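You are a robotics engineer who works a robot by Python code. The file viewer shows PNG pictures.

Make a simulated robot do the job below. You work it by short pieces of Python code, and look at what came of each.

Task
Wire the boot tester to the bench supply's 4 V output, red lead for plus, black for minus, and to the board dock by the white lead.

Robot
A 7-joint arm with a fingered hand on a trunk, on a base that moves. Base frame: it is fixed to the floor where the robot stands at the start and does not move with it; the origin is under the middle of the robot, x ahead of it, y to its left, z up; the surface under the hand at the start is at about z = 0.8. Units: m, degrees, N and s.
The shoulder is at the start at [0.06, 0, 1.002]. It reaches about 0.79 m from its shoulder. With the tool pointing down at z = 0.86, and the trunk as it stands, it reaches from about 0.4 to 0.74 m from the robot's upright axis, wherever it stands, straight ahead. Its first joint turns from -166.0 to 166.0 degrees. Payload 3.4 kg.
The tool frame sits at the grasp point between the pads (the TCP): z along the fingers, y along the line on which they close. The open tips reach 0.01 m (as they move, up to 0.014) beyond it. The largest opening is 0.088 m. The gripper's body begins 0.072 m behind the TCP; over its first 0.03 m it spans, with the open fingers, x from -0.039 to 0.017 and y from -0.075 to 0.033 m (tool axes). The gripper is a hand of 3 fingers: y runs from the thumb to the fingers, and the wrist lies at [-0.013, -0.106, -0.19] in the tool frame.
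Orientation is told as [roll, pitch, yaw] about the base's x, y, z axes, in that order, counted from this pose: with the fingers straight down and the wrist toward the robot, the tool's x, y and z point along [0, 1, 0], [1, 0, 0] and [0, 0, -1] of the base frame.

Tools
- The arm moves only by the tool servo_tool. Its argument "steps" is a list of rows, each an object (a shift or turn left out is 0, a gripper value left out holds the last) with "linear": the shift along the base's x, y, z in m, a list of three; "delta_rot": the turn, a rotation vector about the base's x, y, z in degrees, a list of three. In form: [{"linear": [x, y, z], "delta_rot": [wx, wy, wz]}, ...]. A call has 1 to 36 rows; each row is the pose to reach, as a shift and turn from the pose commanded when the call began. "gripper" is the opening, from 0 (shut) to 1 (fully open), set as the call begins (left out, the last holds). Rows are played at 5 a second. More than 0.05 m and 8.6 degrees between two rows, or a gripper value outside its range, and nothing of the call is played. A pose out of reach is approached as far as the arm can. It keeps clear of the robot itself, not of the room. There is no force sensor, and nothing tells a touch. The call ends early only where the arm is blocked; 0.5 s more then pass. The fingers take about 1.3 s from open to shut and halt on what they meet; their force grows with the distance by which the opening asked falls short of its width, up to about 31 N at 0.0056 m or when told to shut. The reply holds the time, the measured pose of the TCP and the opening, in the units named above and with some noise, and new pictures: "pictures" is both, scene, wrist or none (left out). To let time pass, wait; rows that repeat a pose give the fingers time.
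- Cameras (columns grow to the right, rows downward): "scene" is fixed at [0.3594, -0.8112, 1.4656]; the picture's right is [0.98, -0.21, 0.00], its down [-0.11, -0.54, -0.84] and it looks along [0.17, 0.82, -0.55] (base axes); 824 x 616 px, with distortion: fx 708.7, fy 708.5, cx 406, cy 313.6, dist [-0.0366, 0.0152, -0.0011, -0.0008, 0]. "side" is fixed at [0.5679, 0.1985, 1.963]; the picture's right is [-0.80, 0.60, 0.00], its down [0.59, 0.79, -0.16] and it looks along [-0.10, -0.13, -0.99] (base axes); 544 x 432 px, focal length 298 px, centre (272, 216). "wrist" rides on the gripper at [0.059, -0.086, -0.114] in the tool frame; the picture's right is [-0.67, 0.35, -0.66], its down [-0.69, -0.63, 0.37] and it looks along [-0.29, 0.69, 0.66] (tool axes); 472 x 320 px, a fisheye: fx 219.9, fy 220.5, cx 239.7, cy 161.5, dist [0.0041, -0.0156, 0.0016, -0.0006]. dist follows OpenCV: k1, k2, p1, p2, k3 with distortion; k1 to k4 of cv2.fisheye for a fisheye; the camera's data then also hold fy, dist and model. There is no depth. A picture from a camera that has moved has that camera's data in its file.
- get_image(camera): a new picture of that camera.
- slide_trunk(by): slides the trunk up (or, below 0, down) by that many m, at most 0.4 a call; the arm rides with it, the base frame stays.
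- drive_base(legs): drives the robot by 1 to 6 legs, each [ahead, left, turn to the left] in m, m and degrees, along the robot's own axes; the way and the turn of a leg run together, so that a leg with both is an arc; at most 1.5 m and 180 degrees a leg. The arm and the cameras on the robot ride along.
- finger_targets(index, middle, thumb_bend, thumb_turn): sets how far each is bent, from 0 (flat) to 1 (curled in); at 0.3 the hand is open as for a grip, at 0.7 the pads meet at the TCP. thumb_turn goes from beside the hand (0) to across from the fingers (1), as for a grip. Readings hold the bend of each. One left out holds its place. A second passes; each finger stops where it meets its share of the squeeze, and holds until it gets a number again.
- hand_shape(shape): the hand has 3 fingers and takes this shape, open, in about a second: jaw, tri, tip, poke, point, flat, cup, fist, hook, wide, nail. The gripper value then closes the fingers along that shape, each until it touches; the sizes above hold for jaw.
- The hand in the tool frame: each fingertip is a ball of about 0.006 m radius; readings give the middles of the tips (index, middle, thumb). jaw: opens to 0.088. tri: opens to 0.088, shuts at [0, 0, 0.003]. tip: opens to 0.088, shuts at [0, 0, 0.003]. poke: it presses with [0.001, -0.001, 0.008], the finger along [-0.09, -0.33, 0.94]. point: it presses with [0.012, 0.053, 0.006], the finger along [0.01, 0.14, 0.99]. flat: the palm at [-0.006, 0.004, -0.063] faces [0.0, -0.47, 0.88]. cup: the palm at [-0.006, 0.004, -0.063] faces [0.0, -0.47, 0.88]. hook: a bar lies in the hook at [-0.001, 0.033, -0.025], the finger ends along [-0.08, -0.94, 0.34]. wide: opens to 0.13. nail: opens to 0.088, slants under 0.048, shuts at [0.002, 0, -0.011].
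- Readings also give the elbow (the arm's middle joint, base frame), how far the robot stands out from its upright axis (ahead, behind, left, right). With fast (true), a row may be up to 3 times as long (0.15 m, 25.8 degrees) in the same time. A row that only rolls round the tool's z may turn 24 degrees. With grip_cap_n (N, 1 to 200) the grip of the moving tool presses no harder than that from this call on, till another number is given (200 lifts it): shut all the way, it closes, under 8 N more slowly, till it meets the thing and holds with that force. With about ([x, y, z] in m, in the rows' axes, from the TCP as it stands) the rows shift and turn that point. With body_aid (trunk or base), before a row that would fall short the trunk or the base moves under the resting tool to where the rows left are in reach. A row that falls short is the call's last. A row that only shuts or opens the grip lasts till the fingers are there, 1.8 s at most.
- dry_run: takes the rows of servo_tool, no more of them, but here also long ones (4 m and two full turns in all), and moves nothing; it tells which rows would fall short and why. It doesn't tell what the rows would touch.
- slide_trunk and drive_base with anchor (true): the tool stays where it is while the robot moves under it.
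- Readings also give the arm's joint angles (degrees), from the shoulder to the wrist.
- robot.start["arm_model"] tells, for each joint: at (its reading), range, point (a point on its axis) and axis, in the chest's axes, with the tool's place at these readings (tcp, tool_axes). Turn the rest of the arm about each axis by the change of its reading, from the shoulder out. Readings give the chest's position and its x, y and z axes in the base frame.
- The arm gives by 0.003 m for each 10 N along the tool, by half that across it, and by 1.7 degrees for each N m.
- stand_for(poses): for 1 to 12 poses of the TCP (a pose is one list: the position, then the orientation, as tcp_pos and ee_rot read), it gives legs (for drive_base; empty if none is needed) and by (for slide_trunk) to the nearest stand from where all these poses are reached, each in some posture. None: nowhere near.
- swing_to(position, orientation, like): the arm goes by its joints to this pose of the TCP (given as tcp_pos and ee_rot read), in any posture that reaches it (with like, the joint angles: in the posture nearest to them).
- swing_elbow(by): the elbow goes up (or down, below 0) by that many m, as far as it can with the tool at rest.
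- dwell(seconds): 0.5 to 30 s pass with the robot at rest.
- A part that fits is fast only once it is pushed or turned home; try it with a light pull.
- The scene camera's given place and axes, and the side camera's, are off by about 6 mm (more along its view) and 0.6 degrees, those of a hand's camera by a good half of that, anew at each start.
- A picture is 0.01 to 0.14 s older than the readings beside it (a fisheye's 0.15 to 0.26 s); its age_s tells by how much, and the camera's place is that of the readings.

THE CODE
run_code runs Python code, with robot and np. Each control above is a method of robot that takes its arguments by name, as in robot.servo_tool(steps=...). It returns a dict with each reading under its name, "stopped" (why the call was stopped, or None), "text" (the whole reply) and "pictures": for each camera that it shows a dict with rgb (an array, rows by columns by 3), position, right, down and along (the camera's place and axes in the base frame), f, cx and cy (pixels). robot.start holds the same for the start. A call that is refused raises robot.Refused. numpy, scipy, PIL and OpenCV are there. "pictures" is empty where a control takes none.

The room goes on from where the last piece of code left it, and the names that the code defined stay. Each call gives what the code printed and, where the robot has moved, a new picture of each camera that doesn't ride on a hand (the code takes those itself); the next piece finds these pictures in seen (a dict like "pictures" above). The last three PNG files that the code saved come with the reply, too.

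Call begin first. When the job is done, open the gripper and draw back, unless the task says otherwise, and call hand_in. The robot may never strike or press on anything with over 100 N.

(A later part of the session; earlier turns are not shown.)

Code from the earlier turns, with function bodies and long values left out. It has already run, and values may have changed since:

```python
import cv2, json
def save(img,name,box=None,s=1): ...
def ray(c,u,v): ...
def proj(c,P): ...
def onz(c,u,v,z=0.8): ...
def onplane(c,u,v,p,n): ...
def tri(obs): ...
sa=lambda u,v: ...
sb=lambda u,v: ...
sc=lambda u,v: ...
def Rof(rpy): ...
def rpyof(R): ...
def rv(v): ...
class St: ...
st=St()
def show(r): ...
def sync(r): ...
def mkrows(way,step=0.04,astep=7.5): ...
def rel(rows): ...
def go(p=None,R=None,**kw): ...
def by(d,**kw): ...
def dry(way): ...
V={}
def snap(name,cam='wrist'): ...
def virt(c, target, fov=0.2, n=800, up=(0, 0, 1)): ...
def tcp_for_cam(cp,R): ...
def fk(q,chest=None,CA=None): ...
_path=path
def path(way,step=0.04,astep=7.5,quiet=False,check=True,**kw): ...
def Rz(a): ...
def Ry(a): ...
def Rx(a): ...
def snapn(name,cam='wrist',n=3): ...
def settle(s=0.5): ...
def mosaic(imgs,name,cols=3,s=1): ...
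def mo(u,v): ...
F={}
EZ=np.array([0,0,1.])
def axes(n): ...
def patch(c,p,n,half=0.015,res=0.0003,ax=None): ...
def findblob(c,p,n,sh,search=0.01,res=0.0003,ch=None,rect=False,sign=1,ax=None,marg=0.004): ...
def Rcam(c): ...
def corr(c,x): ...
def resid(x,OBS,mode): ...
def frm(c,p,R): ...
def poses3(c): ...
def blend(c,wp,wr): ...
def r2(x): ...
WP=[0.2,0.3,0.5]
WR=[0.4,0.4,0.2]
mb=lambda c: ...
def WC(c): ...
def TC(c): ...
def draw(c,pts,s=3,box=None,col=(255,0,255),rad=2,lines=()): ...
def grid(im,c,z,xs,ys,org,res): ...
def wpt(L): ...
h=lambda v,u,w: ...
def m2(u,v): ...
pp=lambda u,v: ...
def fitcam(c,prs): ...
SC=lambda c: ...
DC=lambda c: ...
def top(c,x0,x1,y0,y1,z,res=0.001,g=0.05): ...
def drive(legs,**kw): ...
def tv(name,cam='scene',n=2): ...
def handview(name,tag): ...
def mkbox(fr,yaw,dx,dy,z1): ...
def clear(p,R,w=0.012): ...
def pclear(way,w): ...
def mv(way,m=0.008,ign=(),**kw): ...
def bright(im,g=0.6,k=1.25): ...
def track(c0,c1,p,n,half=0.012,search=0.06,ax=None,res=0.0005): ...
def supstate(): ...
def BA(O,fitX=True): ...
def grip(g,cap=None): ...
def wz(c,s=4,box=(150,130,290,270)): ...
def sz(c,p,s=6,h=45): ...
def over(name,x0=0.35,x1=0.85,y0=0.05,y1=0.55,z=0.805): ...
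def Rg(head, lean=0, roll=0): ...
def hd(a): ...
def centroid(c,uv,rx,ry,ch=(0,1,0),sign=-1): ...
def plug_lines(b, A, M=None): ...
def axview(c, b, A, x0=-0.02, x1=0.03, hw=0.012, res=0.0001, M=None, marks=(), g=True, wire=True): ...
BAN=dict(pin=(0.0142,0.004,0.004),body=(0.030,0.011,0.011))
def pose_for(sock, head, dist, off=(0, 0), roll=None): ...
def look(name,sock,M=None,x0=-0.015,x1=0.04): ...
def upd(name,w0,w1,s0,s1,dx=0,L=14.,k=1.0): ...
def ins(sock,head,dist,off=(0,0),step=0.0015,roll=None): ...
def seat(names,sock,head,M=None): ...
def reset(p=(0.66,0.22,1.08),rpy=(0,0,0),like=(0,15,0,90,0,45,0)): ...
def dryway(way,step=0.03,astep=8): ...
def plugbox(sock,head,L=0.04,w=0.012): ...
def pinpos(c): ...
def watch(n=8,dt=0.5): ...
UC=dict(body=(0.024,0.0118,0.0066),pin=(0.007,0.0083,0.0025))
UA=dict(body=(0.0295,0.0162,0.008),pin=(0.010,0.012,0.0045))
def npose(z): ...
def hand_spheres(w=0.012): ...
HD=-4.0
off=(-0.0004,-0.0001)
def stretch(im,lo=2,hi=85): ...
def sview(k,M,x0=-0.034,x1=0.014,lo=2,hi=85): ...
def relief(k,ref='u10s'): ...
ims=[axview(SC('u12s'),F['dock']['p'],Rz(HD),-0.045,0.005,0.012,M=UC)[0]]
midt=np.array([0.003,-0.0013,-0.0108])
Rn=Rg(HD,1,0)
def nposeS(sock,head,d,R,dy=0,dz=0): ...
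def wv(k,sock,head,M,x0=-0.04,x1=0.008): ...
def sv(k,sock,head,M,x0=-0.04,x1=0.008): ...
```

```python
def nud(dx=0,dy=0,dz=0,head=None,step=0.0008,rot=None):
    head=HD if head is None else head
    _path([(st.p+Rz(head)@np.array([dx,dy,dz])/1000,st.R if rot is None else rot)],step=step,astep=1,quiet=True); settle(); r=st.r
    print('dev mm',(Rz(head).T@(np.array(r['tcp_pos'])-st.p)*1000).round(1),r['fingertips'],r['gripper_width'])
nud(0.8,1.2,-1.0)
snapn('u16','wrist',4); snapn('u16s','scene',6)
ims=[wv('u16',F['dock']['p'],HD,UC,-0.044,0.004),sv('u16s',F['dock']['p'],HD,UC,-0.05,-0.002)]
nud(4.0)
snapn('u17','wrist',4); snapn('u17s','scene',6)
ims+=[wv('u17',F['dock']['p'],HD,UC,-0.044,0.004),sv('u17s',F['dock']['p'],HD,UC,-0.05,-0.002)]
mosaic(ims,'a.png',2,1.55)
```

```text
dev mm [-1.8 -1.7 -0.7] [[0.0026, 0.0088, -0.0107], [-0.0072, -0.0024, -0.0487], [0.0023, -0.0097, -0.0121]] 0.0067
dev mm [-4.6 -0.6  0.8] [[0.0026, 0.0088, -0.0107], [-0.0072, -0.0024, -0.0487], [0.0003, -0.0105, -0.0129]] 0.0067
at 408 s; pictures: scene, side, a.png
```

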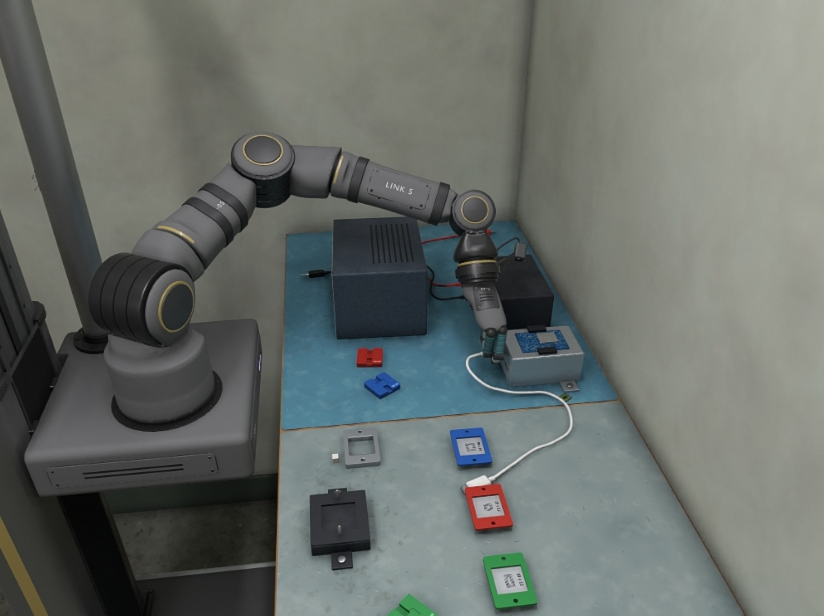

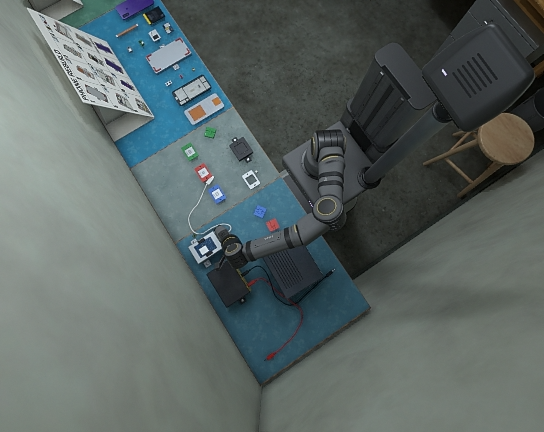

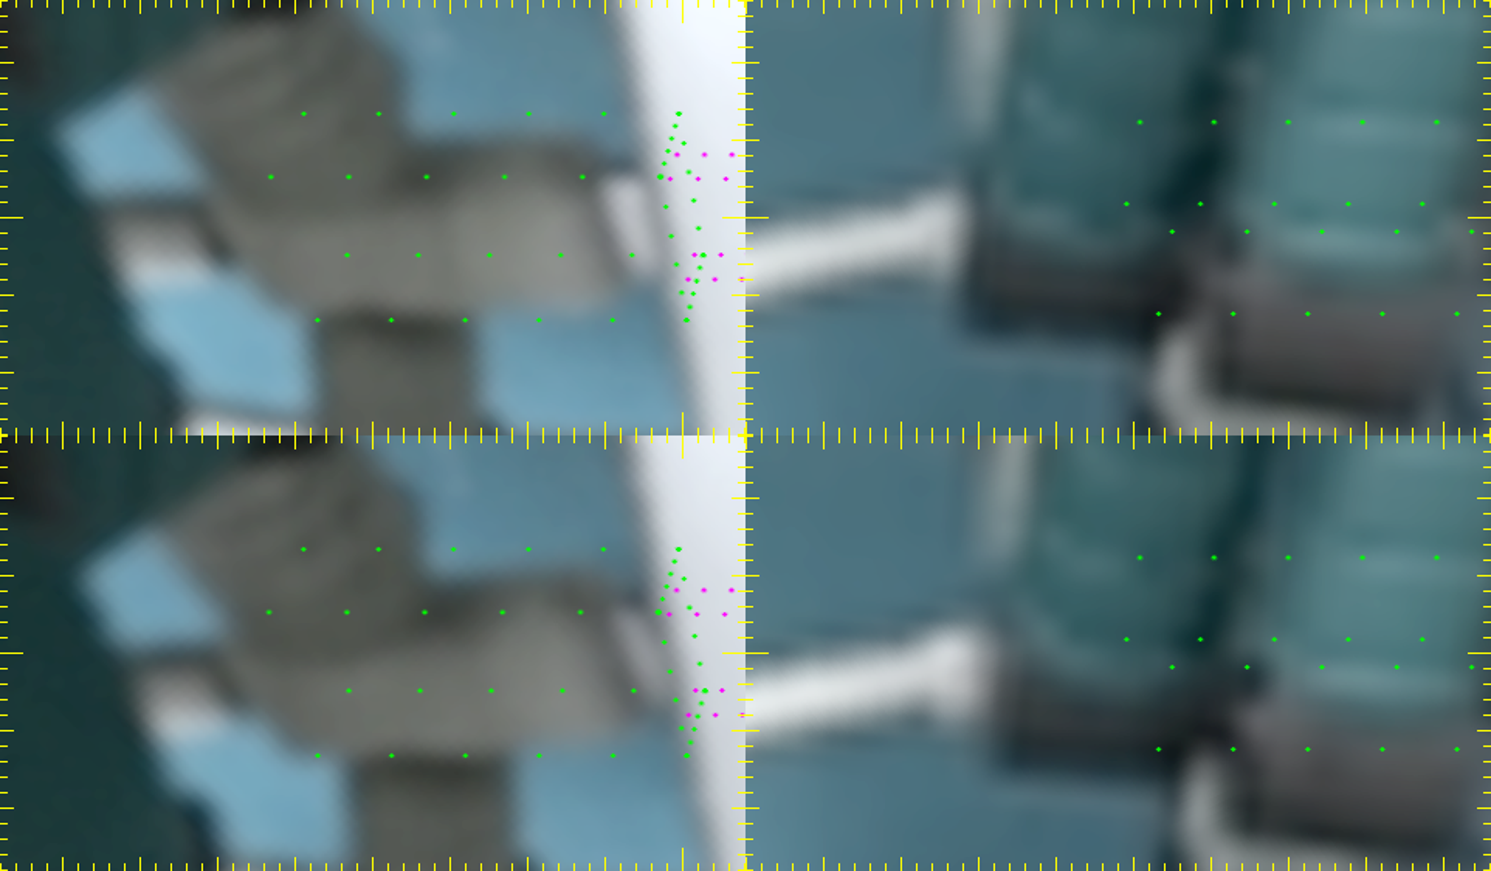

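```python
def both(n,sock,head,M): 
    snapn(n,'wrist',4); snapn(n+'s','scene',6); return [wv(n,sock,head,M,-0.044,0.004),sv(n+'s',sock,head,M,-0.05,-0.002)]
nud(0,2.0,-0.3)
ims=both('u18',F['dock']['p'],HD,UC)
nud(2.5)
ims+=both('u19',F['dock']['p'],HD,UC)
mosaic(ims,'a.png',2,1.55)
```

```text
dev mm [-2.4 -2.1 -0.2] [[0.0026, 0.0088, -0.0107], [-0.0072, -0.0024, -0.0487], [0.0014, -0.0105, -0.0116]] 0.0068
dev mm [-6.6 -2.8  0.7] [[0.0026, 0.0088, -0.0107], [-0.0072, -0.0024, -0.0487], [0.0014, -0.0105, -0.0116]] 0.0068
at 411 s; pictures: scene, side, a.png
```

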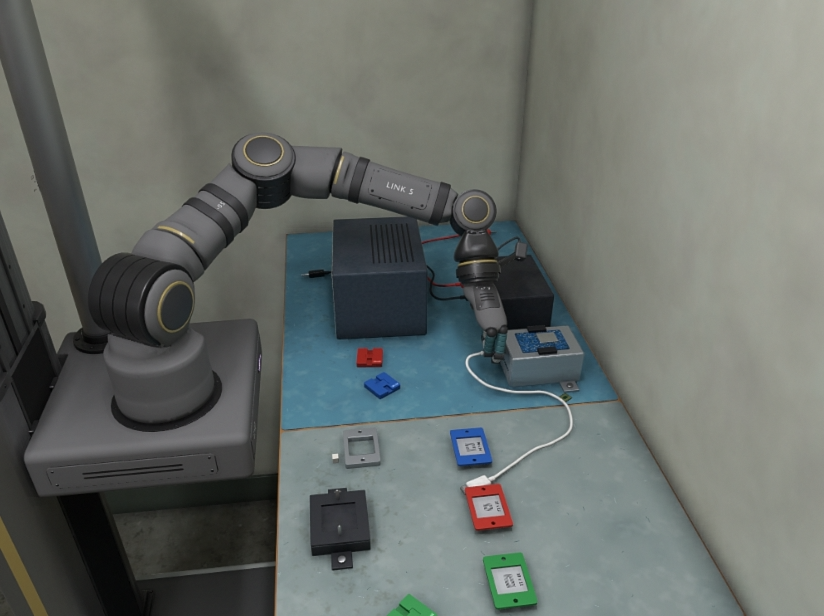

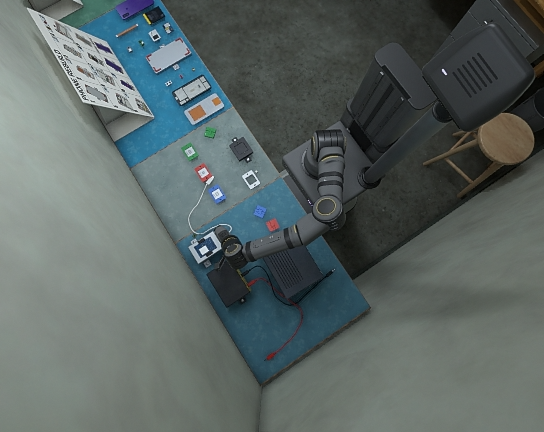

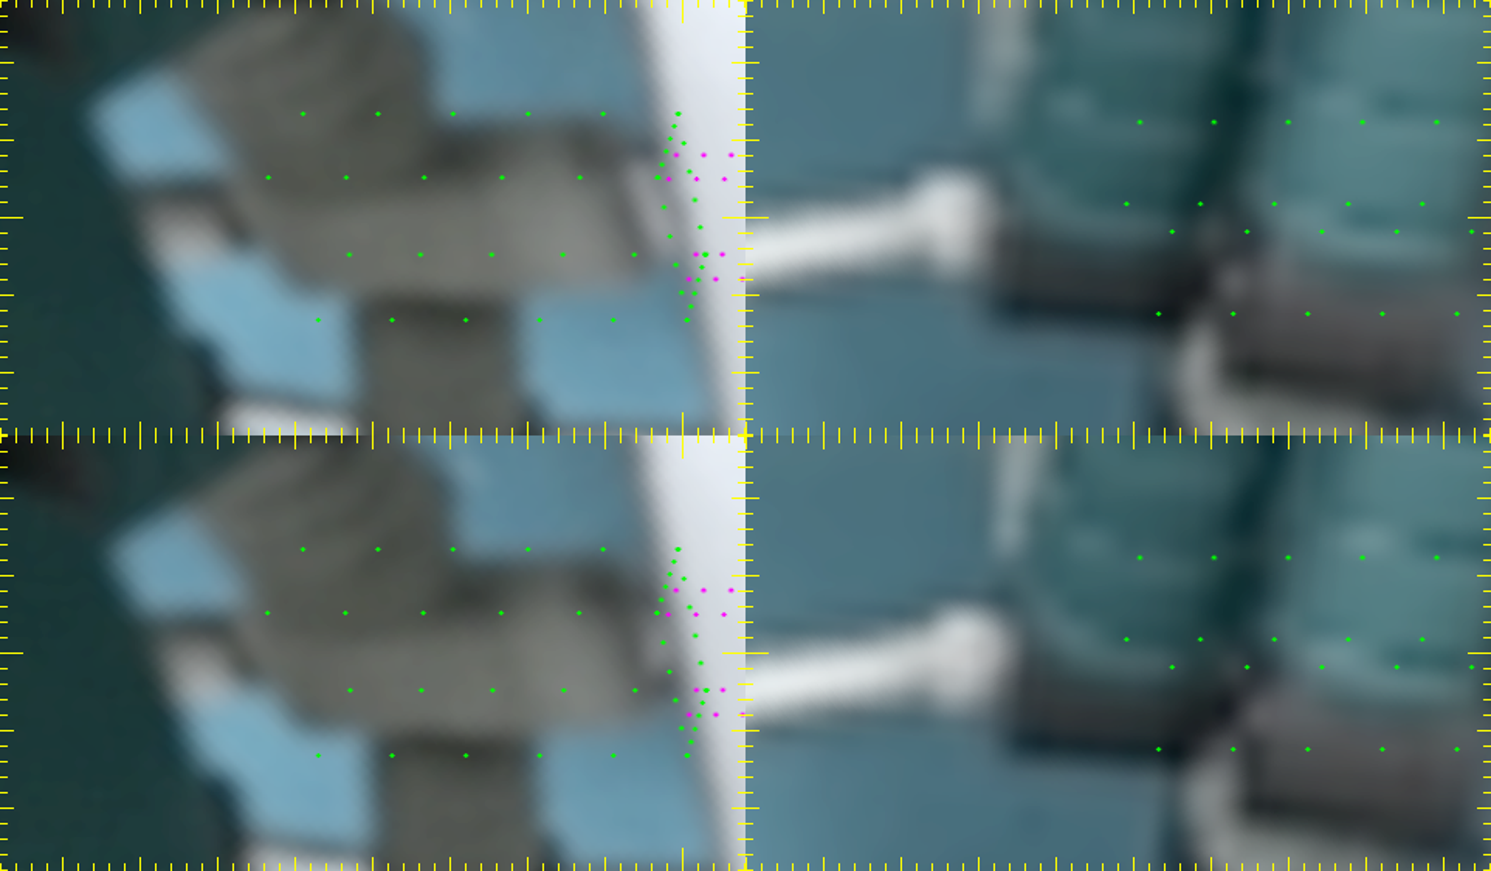

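```python
nud(-5.0,-1.0,0)
snapn('u20','wrist',8); snapn('u20s','scene',8)
# map of dock-top features, tied to the port by the earlier views
ref=WC('u6'); Rd=Rz(HD); axd=(-Rd[:,1],-Rd[:,0])
zt=0.8555
for k in ['u6','u1','t0','t7','t8','c2']:
    pass
ims=[bright(patch(WC(k),F['dock']['p']+Rd@[0.05,0,0]+EZ*(zt-F['dock']['p'][2]),None,(0.042,0.058),0.0003,ax=axd)) for k in ['u6','u1','t0','t2','t7','t8','t10','k10','k9','c2']]
mosaic(ims,'a.png',5)
```

```text
dev mm [-2.6 -1.2  0.4] [[0.0026, 0.0088, -0.0107], [-0.0072, -0.0024, -0.0487], [0.0015, -0.0105, -0.0116]] 0.0069
at 413 s; pictures: scene, side, a.png
```

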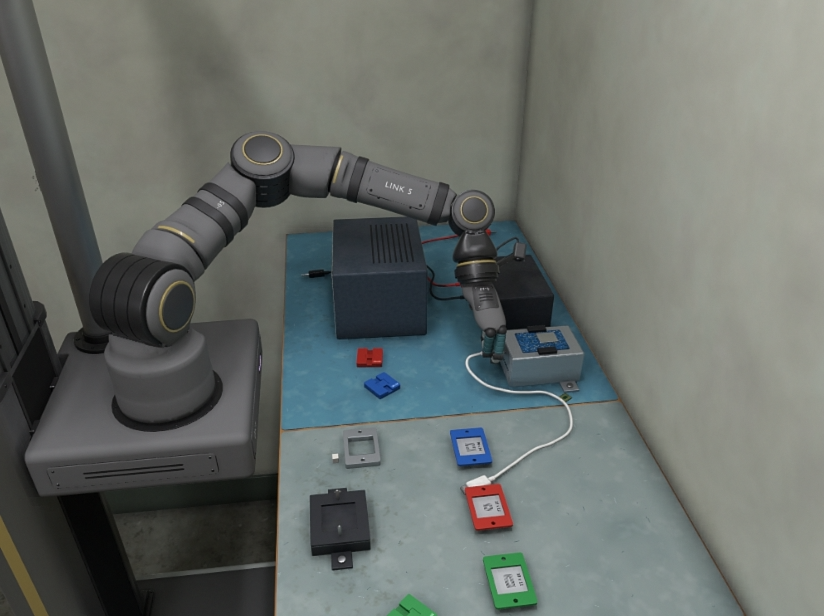

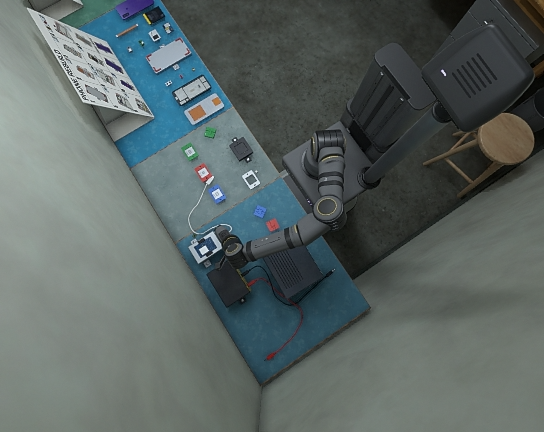

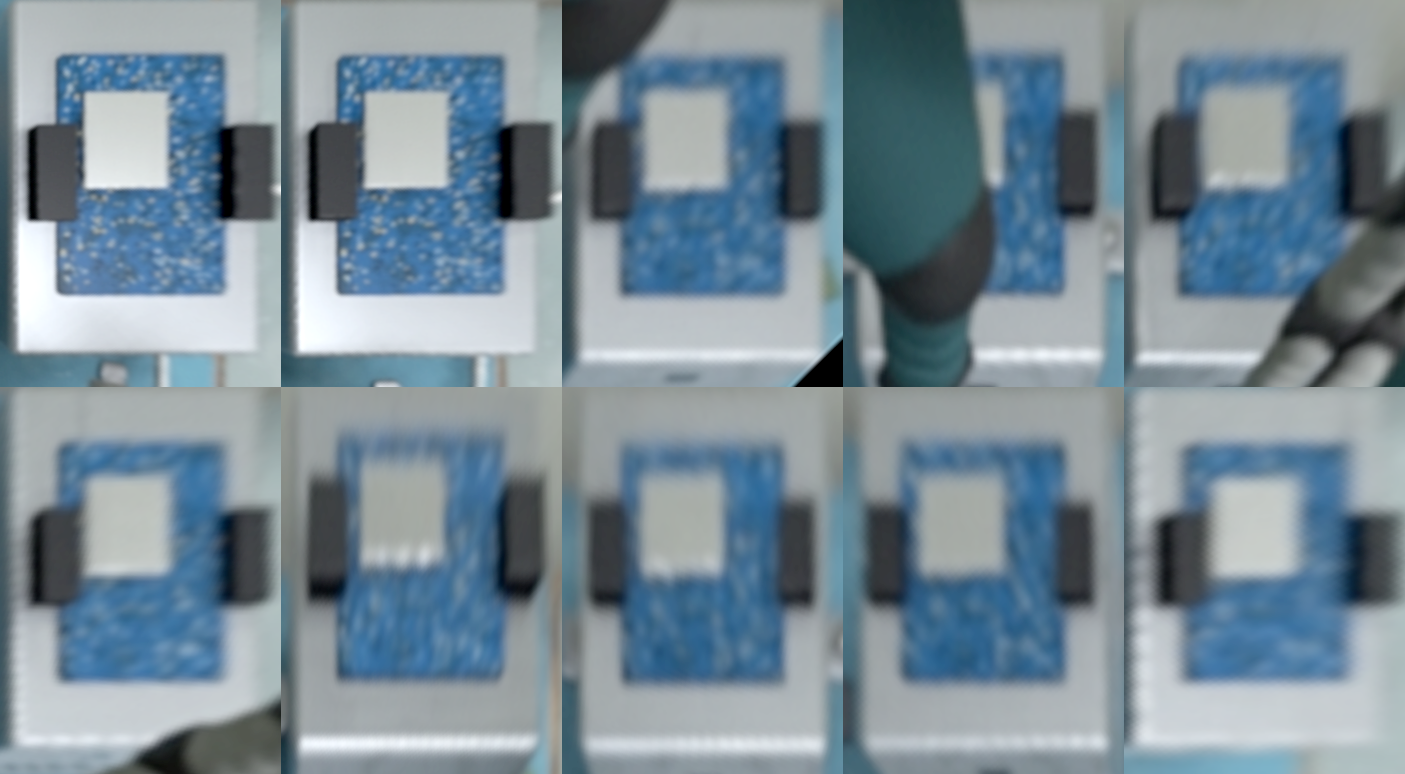

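```python
import inspect,time
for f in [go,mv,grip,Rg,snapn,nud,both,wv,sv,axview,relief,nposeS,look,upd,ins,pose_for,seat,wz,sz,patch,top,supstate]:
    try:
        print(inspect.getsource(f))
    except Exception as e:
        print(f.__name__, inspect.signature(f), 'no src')
print(st.keys() if isinstance(st,dict) else dir(st))
```

```text
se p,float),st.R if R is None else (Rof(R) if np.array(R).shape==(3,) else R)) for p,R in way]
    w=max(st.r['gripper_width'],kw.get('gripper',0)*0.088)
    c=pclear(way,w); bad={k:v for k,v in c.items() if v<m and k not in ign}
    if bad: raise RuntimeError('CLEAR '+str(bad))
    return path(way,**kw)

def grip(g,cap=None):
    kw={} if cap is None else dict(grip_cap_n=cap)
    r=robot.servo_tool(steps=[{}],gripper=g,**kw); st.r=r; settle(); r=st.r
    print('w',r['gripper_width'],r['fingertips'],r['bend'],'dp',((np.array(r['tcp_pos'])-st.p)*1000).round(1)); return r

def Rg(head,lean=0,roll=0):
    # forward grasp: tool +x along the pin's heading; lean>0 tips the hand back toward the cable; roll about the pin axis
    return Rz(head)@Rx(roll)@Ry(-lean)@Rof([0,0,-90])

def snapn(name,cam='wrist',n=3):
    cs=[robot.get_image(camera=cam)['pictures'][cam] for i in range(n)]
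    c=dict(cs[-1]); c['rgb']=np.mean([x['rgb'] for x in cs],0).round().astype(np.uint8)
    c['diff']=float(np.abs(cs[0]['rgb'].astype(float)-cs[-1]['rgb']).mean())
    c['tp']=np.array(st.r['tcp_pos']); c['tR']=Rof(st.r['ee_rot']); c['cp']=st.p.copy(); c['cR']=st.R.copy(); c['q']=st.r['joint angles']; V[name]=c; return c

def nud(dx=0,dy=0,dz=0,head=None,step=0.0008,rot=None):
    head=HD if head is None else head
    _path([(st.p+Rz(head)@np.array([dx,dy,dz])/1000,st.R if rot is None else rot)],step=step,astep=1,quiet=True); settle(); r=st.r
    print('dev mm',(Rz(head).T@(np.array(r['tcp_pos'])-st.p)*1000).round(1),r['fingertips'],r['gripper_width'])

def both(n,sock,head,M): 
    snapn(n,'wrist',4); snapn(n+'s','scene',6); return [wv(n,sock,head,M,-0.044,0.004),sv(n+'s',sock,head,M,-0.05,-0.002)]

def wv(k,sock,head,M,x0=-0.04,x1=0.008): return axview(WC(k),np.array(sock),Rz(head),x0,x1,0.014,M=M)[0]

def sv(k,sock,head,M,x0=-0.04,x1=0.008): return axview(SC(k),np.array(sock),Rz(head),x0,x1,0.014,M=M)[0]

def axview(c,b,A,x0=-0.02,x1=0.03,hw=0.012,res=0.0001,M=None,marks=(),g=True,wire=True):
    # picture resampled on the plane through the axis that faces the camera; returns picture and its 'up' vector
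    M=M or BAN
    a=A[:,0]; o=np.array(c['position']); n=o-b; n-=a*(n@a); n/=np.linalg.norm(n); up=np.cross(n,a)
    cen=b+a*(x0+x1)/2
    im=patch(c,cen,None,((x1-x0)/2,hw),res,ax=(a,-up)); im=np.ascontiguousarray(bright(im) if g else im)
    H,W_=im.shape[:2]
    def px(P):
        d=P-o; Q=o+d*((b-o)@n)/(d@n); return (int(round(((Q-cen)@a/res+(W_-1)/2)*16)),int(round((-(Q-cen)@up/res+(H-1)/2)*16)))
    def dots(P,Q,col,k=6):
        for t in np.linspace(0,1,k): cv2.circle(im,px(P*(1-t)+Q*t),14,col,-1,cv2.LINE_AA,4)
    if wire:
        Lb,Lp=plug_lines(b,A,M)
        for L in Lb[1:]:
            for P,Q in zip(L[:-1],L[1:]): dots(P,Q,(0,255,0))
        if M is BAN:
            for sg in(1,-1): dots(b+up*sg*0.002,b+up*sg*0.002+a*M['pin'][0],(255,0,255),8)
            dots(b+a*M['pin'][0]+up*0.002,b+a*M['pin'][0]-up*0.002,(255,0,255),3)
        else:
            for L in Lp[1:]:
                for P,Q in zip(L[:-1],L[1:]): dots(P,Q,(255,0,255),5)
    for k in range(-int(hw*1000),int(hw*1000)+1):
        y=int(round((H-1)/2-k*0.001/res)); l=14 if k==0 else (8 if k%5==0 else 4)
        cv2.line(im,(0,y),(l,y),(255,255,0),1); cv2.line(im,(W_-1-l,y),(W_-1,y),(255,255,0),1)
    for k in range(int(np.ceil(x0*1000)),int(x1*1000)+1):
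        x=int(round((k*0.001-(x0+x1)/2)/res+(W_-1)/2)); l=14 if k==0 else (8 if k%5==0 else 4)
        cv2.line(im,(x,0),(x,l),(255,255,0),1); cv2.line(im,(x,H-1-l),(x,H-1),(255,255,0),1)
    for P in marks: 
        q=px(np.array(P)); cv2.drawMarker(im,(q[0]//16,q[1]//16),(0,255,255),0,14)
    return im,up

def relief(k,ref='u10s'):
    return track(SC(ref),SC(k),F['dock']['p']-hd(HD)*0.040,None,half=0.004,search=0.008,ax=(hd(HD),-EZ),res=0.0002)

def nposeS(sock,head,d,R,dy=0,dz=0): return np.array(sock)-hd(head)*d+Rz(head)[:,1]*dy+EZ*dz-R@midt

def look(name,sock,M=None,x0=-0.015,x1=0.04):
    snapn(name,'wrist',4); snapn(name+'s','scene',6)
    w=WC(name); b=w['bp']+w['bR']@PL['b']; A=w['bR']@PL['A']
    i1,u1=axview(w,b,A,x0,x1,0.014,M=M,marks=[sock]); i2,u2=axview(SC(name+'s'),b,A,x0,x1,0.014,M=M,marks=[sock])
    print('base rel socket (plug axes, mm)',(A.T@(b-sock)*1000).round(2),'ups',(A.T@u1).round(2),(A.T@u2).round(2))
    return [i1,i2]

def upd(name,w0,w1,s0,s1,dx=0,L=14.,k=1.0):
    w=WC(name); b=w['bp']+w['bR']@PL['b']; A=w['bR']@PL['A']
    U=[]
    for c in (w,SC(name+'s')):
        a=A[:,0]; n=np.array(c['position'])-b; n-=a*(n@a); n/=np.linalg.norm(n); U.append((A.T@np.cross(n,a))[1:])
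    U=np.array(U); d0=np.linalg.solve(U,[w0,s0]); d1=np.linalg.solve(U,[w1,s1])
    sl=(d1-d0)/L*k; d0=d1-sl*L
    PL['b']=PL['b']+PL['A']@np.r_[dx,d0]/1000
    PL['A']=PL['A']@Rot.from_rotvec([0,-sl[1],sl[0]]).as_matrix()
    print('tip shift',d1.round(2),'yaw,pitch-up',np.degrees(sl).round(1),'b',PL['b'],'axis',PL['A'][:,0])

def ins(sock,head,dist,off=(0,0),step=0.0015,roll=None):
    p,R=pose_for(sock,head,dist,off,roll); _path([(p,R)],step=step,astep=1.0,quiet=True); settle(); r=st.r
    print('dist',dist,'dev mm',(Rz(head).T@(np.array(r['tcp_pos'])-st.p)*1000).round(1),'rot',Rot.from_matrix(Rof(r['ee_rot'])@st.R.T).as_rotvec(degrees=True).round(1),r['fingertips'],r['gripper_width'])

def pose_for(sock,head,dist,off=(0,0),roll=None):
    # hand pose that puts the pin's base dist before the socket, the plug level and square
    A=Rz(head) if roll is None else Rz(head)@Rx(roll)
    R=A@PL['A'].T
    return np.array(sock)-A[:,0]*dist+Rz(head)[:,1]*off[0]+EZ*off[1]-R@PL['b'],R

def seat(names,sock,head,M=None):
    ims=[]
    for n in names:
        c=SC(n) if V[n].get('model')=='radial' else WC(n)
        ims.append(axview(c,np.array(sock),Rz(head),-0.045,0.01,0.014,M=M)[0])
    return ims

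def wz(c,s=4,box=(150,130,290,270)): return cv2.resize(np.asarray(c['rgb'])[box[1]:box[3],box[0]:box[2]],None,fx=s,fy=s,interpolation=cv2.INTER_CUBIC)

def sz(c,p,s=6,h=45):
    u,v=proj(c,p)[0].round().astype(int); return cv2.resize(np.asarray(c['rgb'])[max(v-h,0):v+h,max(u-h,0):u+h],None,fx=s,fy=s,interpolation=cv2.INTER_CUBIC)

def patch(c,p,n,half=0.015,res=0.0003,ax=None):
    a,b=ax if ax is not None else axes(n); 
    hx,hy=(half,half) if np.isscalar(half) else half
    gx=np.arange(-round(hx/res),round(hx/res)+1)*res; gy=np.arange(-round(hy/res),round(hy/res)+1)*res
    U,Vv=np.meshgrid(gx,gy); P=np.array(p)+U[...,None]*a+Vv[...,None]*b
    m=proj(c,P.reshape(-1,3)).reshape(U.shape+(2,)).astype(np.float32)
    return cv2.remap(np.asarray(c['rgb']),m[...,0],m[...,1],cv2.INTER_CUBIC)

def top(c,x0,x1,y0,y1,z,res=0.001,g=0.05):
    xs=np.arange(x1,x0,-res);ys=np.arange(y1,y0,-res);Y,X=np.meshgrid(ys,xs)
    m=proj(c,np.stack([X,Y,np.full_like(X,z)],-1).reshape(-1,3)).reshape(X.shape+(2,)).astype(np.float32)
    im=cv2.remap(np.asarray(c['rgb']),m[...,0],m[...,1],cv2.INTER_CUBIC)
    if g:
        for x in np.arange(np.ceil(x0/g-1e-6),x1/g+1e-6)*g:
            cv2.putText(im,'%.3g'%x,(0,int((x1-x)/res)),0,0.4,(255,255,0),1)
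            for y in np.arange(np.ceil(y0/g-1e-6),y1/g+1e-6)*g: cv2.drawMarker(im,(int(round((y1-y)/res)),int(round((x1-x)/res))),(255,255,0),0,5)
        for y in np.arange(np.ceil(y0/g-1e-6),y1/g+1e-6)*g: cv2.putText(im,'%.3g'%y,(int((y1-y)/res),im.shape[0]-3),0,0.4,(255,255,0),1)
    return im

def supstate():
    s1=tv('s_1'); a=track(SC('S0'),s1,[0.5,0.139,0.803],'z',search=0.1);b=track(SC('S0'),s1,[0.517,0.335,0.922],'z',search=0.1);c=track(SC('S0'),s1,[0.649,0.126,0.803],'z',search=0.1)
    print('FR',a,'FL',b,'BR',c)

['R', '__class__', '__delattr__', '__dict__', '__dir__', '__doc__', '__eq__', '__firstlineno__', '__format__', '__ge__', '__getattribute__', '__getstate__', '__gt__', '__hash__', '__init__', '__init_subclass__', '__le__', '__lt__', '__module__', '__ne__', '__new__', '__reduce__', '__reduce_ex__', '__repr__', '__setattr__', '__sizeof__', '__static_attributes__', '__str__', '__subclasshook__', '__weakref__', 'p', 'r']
at 413 s; pictures: none, as the robot has not moved
```

```python
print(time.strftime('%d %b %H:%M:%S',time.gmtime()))
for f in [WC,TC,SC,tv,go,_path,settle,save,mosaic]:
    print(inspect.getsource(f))
print(UC,UA,BAN)
ims=both('u21',F['dock']['p'],HD,UC)
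save('a.png',np.vstack(ims))
save('b.png',wz(V['u21'],3,(100,60,380,300)))
save('c.png',sz(SC('u21s'),F['dock']['p'],7,60))
print(st.r['tcp_pos'],st.r['ee_rot'],st.p,st.r['fingertips'])
```

```text
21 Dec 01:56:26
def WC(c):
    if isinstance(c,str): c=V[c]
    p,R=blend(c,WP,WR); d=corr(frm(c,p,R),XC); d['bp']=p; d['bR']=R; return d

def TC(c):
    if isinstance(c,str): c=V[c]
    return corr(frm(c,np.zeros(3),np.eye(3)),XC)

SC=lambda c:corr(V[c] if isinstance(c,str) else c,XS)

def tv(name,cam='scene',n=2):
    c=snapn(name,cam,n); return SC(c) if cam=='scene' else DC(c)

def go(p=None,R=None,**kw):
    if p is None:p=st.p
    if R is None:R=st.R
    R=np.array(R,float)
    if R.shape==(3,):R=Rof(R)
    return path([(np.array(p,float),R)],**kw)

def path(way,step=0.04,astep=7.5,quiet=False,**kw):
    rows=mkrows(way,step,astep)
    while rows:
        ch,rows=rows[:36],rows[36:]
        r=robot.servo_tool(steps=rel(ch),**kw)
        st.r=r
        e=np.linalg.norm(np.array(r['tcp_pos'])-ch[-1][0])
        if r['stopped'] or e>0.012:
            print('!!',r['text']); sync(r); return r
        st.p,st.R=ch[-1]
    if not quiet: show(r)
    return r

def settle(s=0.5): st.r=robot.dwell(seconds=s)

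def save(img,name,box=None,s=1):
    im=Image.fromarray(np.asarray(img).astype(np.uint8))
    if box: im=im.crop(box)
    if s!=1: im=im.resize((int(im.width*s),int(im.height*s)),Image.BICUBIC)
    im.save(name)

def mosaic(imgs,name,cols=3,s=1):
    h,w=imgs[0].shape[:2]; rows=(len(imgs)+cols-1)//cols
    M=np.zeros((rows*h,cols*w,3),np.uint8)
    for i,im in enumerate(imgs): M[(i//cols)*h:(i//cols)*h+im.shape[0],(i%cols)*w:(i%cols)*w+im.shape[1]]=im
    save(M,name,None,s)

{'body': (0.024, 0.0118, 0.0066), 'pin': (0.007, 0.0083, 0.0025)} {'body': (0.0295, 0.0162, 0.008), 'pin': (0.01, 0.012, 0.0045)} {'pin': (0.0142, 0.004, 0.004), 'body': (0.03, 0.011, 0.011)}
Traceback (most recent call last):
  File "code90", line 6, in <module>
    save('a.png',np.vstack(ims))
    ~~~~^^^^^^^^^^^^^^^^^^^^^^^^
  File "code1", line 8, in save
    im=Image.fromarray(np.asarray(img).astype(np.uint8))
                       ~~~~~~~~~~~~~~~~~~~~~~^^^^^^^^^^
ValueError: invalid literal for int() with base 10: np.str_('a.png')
at 413 s; pictures: none, as the robot has not moved
```

```python
save(np.vstack(ims),'a.png',None,1.6)
save(wz(V['u21'],3,(100,60,380,300)),'b.png')
save(sz(SC('u21s'),F['dock']['p'],7,60),'c.png')
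print(st.r['tcp_pos'],st.r['ee_rot'],st.p,st.r['fingertips'])
```

```text
[0.6465, 0.0051, 0.8309] [1.1, -0.2, -94.0] [0.6492 0.0061 0.8305] [[0.0026, 0.0088, -0.0107], [-0.0072, -0.0024, -0.0487], [0.0015, -0.0105, -0.0116]]
at 413 s; pictures: a.png, b.png, c.png
```

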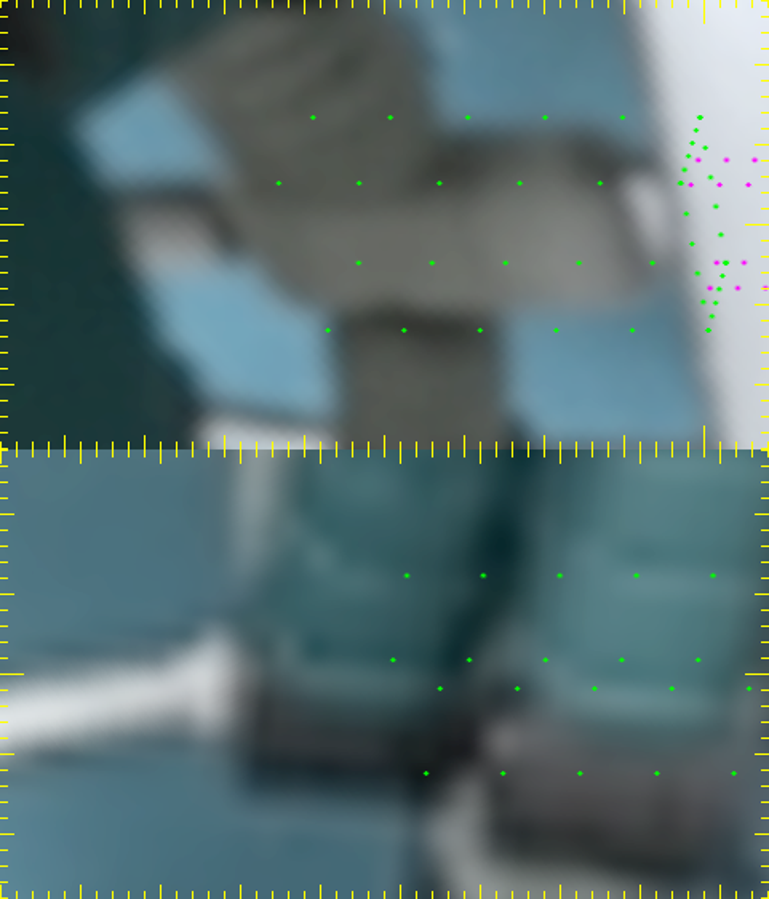

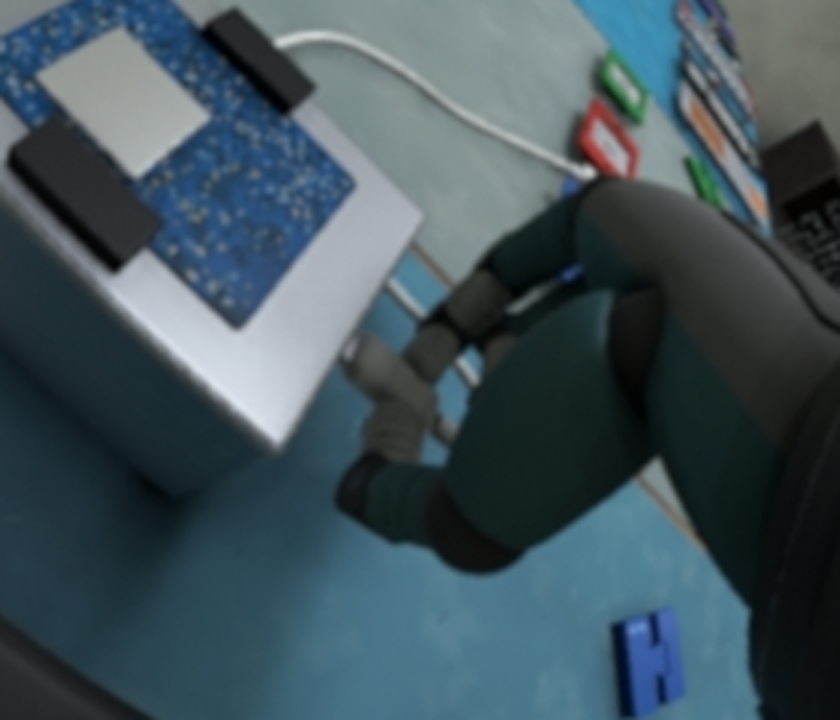

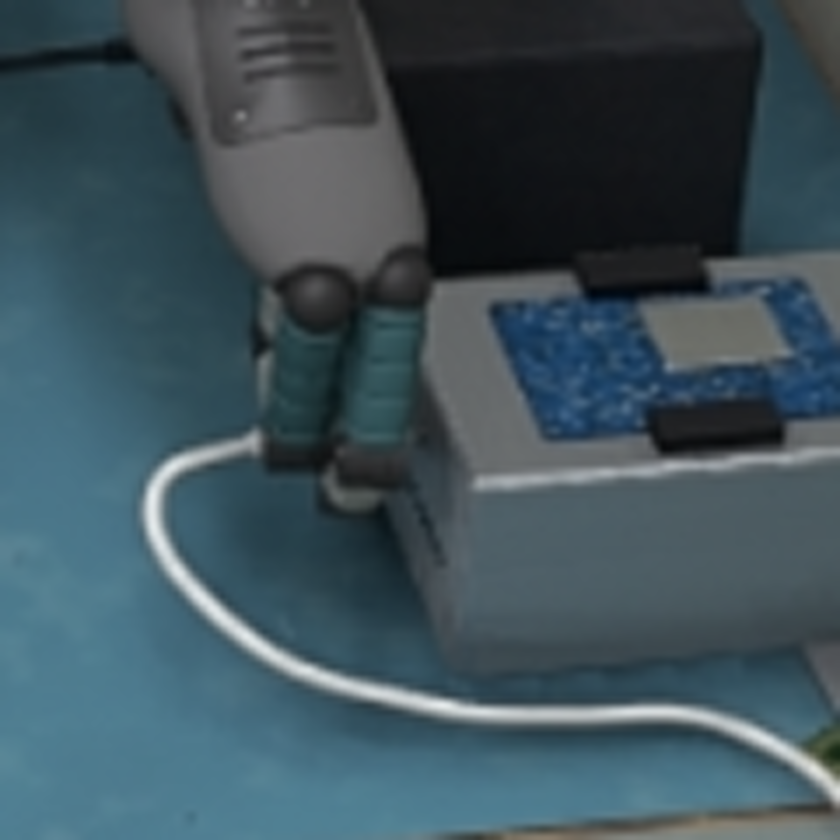

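```python
nud(-1,0,0);nud(-1,0,0);nud(0,1.0,0)
ims=both('u22',F['dock']['p'],HD,UC)
print(relief('u21s'),relief('u22s'))
save(np.vstack(ims),'a.png',None,1.6)
save(wz(V['u22'],8,(190,150,280,230)),'b.png')
```

```text
dev mm [-1.7 -1.   0.4] [[0.0026, 0.0088, -0.0107], [-0.0072, -0.0024, -0.0487], [0.0033, -0.0102, -0.012]] 0.0074
dev mm [-1.4 -0.2  0.2] [[0.0028, 0.0075, -0.0106], [-0.0072, -0.0024, -0.0487], [0.0044, -0.0102, -0.0119]] 0.0074
dev mm [-2.4 -0.9 -1.1] [[0.0028, 0.0075, -0.0106], [-0.0072, -0.0024, -0.0487], [0.0044, -0.0102, -0.0119]] 0.0074
(array([ 0.    , -0.    , -0.0028]), 0.95215904712677) (array([-0.0022,  0.0002, -0.0014]), 0.9344613552093506)
at 417 s; pictures: scene, side, a.png, b.png
```

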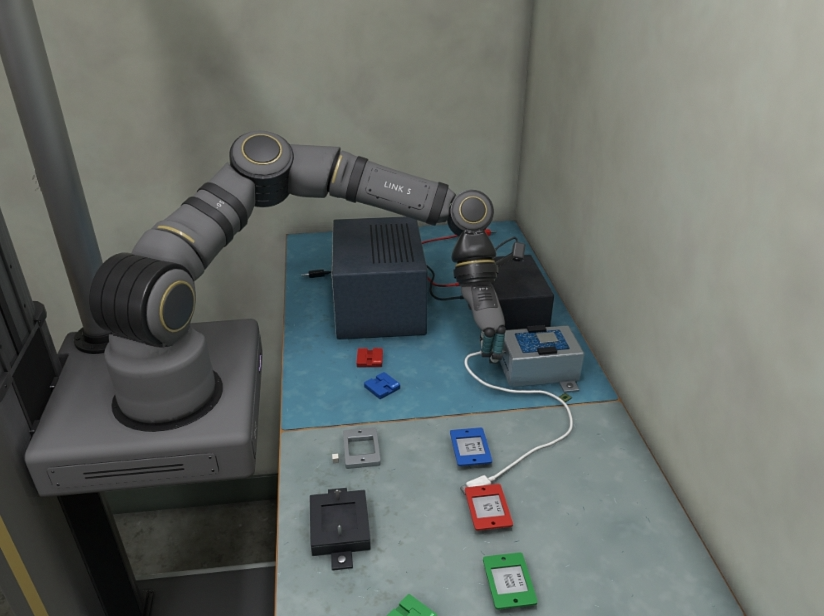

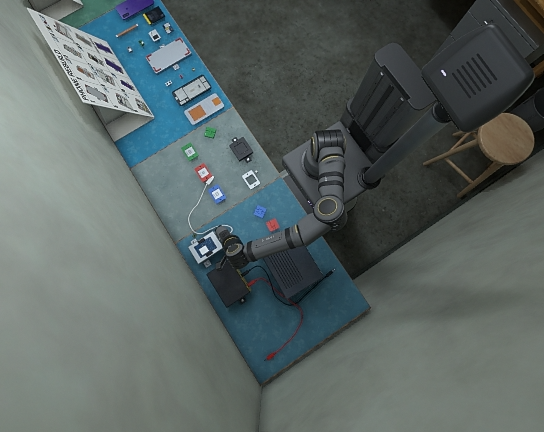

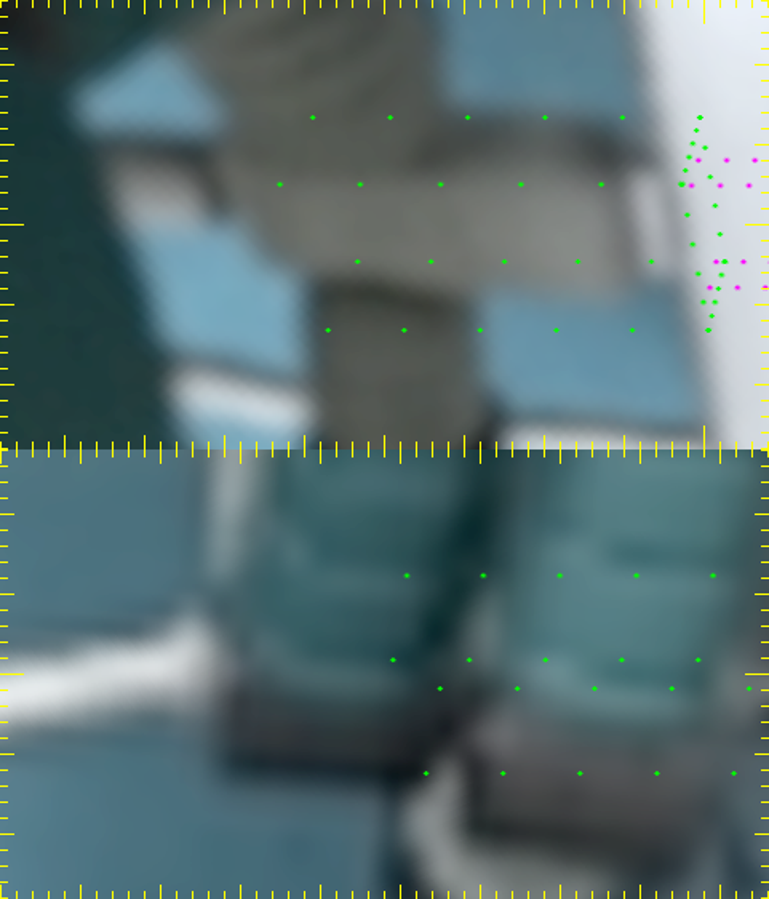

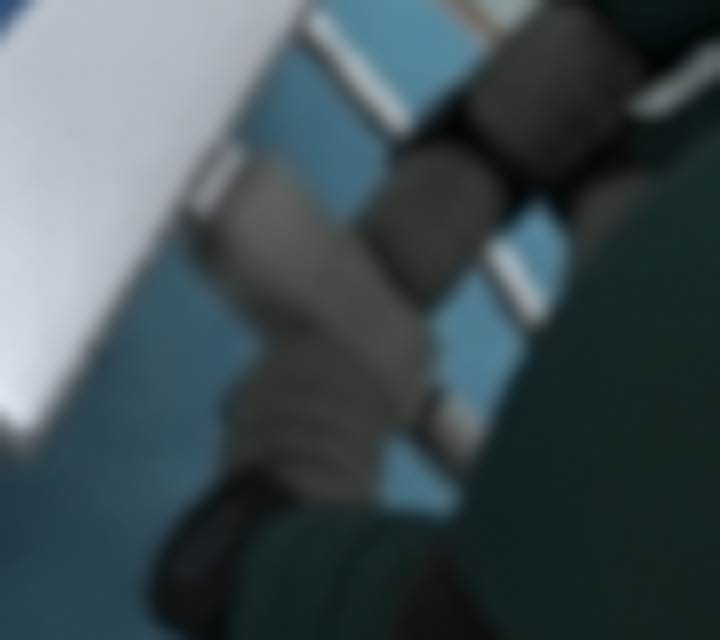

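```python
s=F['dock']['p']; L=[]
for k,c in V.items():
    try:
        if c.get('model')=='radial' or 'tp' not in c: continue
        if c['rgb'].shape[1]!=472: continue
        w=WC(k); d=np.array(w['position'])-s; dl=Rz(HD).T@d
        uv=proj(w,s)[0]
        if dl[0]<-0.01 and 5<uv[0]<467 and 5<uv[1]<315 and (s-np.array(w['position']))@np.array(w['along'])>0: L.append((np.linalg.norm(d),k,dl.round(3),uv.round()))
    except Exception as e: print(k,e)
L.sort(key=lambda t:t[0])
for l in L[:16]: print(l)
ims=[]
for l in L[:9]:
    im=patch(WC(l[1]),s,None,(0.02,0.016),0.0001,ax=(-Rz(HD)[:,1],-EZ)); im=np.ascontiguousarray(im)
    cv2.putText(im,l[1],(3,15),0,0.5,(255,255,0),1); cv2.drawMarker(im,(200,160),(0,255,255),0,6); ims.append(im)
mosaic(ims,'a.png',3)
```

```text
(np.float64(0.1780584593288771), 't10', array([-0.134,  0.043,  0.11 ]), array([176., 121.]))
(np.float64(0.21176263083068844), 't11', array([-0.182, -0.041,  0.1  ]), array([162., 107.]))
(np.float64(0.21566285877750377), 'v2', array([-0.097, -0.037,  0.189]), array([158., 312.]))
(np.float64(0.2164811104277161), 't7', array([-0.107,  0.116,  0.148]), array([220., 176.]))
(np.float64(0.22215359961151576), 't2', array([-0.134,  0.004,  0.177]), array([223., 244.]))
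(np.float64(0.2292336839123741), 't3', array([-0.153,  0.067,  0.157]), array([260., 231.]))
(np.float64(0.23025256172434236), 'k11', array([-0.174, -0.011,  0.15 ]), array([183., 172.]))
(np.float64(0.2346085298077781), 't12', array([-0.183, -0.098,  0.11 ]), array([212., 128.]))
(np.float64(0.24319124164387548), 'k6', array([-0.169, -0.054,  0.166]), array([50., 54.]))
(np.float64(0.24696855493571995), 't8', array([-0.038,  0.168,  0.177]), array([224., 167.]))
(np.float64(0.2487320189484493), 'k8', array([-0.189, -0.082,  0.139]), array([120., 106.]))
(np.float64(0.2620657180103999), 'k10', array([-0.174, -0.017,  0.195]), array([192.,  83.]))
(np.float64(0.2652628131745642), 'k3', array([-0.21 , -0.041,  0.157]), array([278., 195.]))
(np.float64(0.26825232610117394), 't0', array([-0.09 ,  0.112,  0.227]), array([204., 297.]))
(np.float64(0.26973232940506897), 'k5', array([-0.203, -0.083,  0.157]), array([174.,  58.]))
(np.float64(0.2838957050490069), 'k9', array([-0.151, -0.063,  0.232]), array([196., 137.]))
at 417 s; pictures: a.png
```

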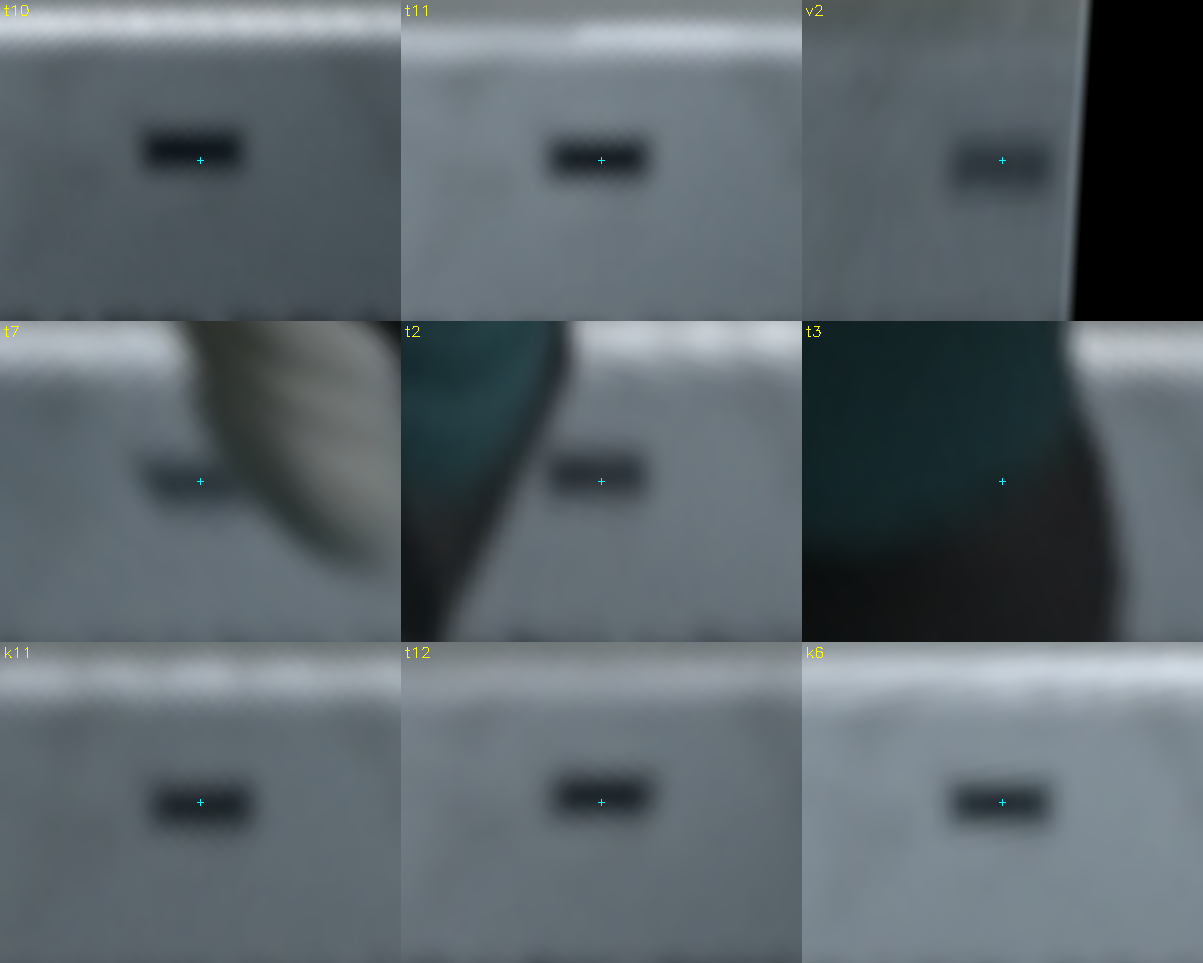

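```python
print(WP,WR)
s=F['dock']['p']; pc=s+Rz(HD)@np.array([0.026,0,0]); pc[2]=0.8555
for k in ['t10','t11','t2','k11','t12','k6','t3','u1','u6','u21','u22']:
    try: print(k,track(WC('u6'),WC(k),pc,'z',half=0.011,search=0.005,res=0.0002))
    except Exception as e: print(k,e)
mosaic([patch(WC(k),pc,'z',0.03,0.0002) for k in ['t10','t11','t2','k11','u6','u22']],'a.png',3)
```

```text
[0.2, 0.3, 0.5] [0.4, 0.4, 0.2]
t10 (array([-0.0001,  0.0008,  0.    ]), 0.9403738379478455)
t11 (array([-0.0022,  0.0007,  0.    ]), 0.9024705290794373)
t2 (array([-0.0013, -0.0049, -0.    ]), 0.6938092112541199)
k11 (array([-0.0016,  0.0005,  0.    ]), 0.9403687119483948)
t12 (array([-0.0011,  0.0045,  0.    ]), 0.9148745536804199)
k6 (array([-0.0015,  0.0009,  0.    ]), 0.9319287538528442)
t3 (array([-0.0049,  0.0023,  0.    ]), 0.4464142918586731)
u1 (array([0.0002, 0.0004, 0.    ]), 0.9960486888885498)
u6 (array([-0.,  0., -0.]), 0.9999997615814209)
u21 (array([0.0005, 0.0008, 0.    ]), 0.9965693354606628)
u22 (array([0.    , 0.0004, 0.    ]), 0.9973374605178833)
at 417 s; pictures: a.png
```

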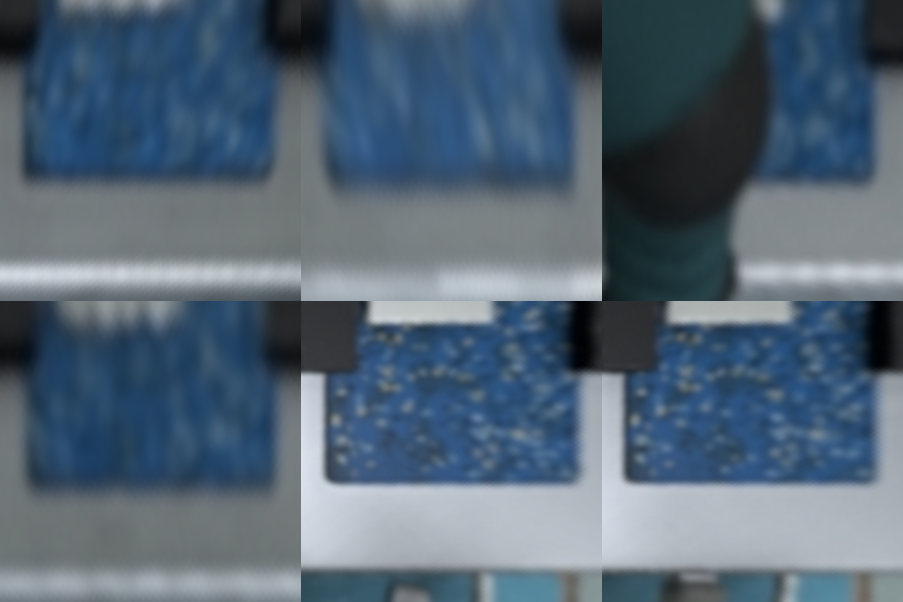

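```python
def DW(k):
    w=WC(k); d,sc=track(WC('u1'),w,pc,'z',half=0.011,search=0.007,res=0.0002); w['position']=np.array(w['position'])-d; return w
def dview(n):
    snapn(n,'wrist',4); snapn(n+'s','scene',6)
    a=axview(DW(n),F['dock']['p'],Rz(HD),-0.044,0.004,0.011,M=UC)[0]; b=axview(SC(n+'s'),F['dock']['p'],Rz(HD),-0.05,-0.002,0.011,M=UC)[0]
    cv2.putText(a,n,(20,30),0,0.6,(255,255,0),1)
    return np.vstack([a,b])
I=[]
nud(1.5,-0.2,0.3); I.append(dview('u23'))
nud(1.5,0,0); I.append(dview('u24'))
nud(1.5,0,0); I.append(dview('u25'))
mosaic(I,'a.png',3)
```

```text
dev mm [-3.3 -1.5  0.2] [[0.0028, 0.0092, -0.0115], [-0.0072, -0.0024, -0.0487], [0.0028, -0.0098, -0.012]] 0.0075
dev mm [-2.2 -1.3 -0.2] [[0.0028, 0.0092, -0.0115], [-0.0072, -0.0024, -0.0487], [0.002, -0.0102, -0.012]] 0.0075
dev mm [-2.9 -1.4 -0.5] [[0.0028, 0.0092, -0.0115], [-0.0072, -0.0024, -0.0487], [0.0007, -0.01, -0.0119]] 0.0074
at 420 s; pictures: scene, side, a.png
```

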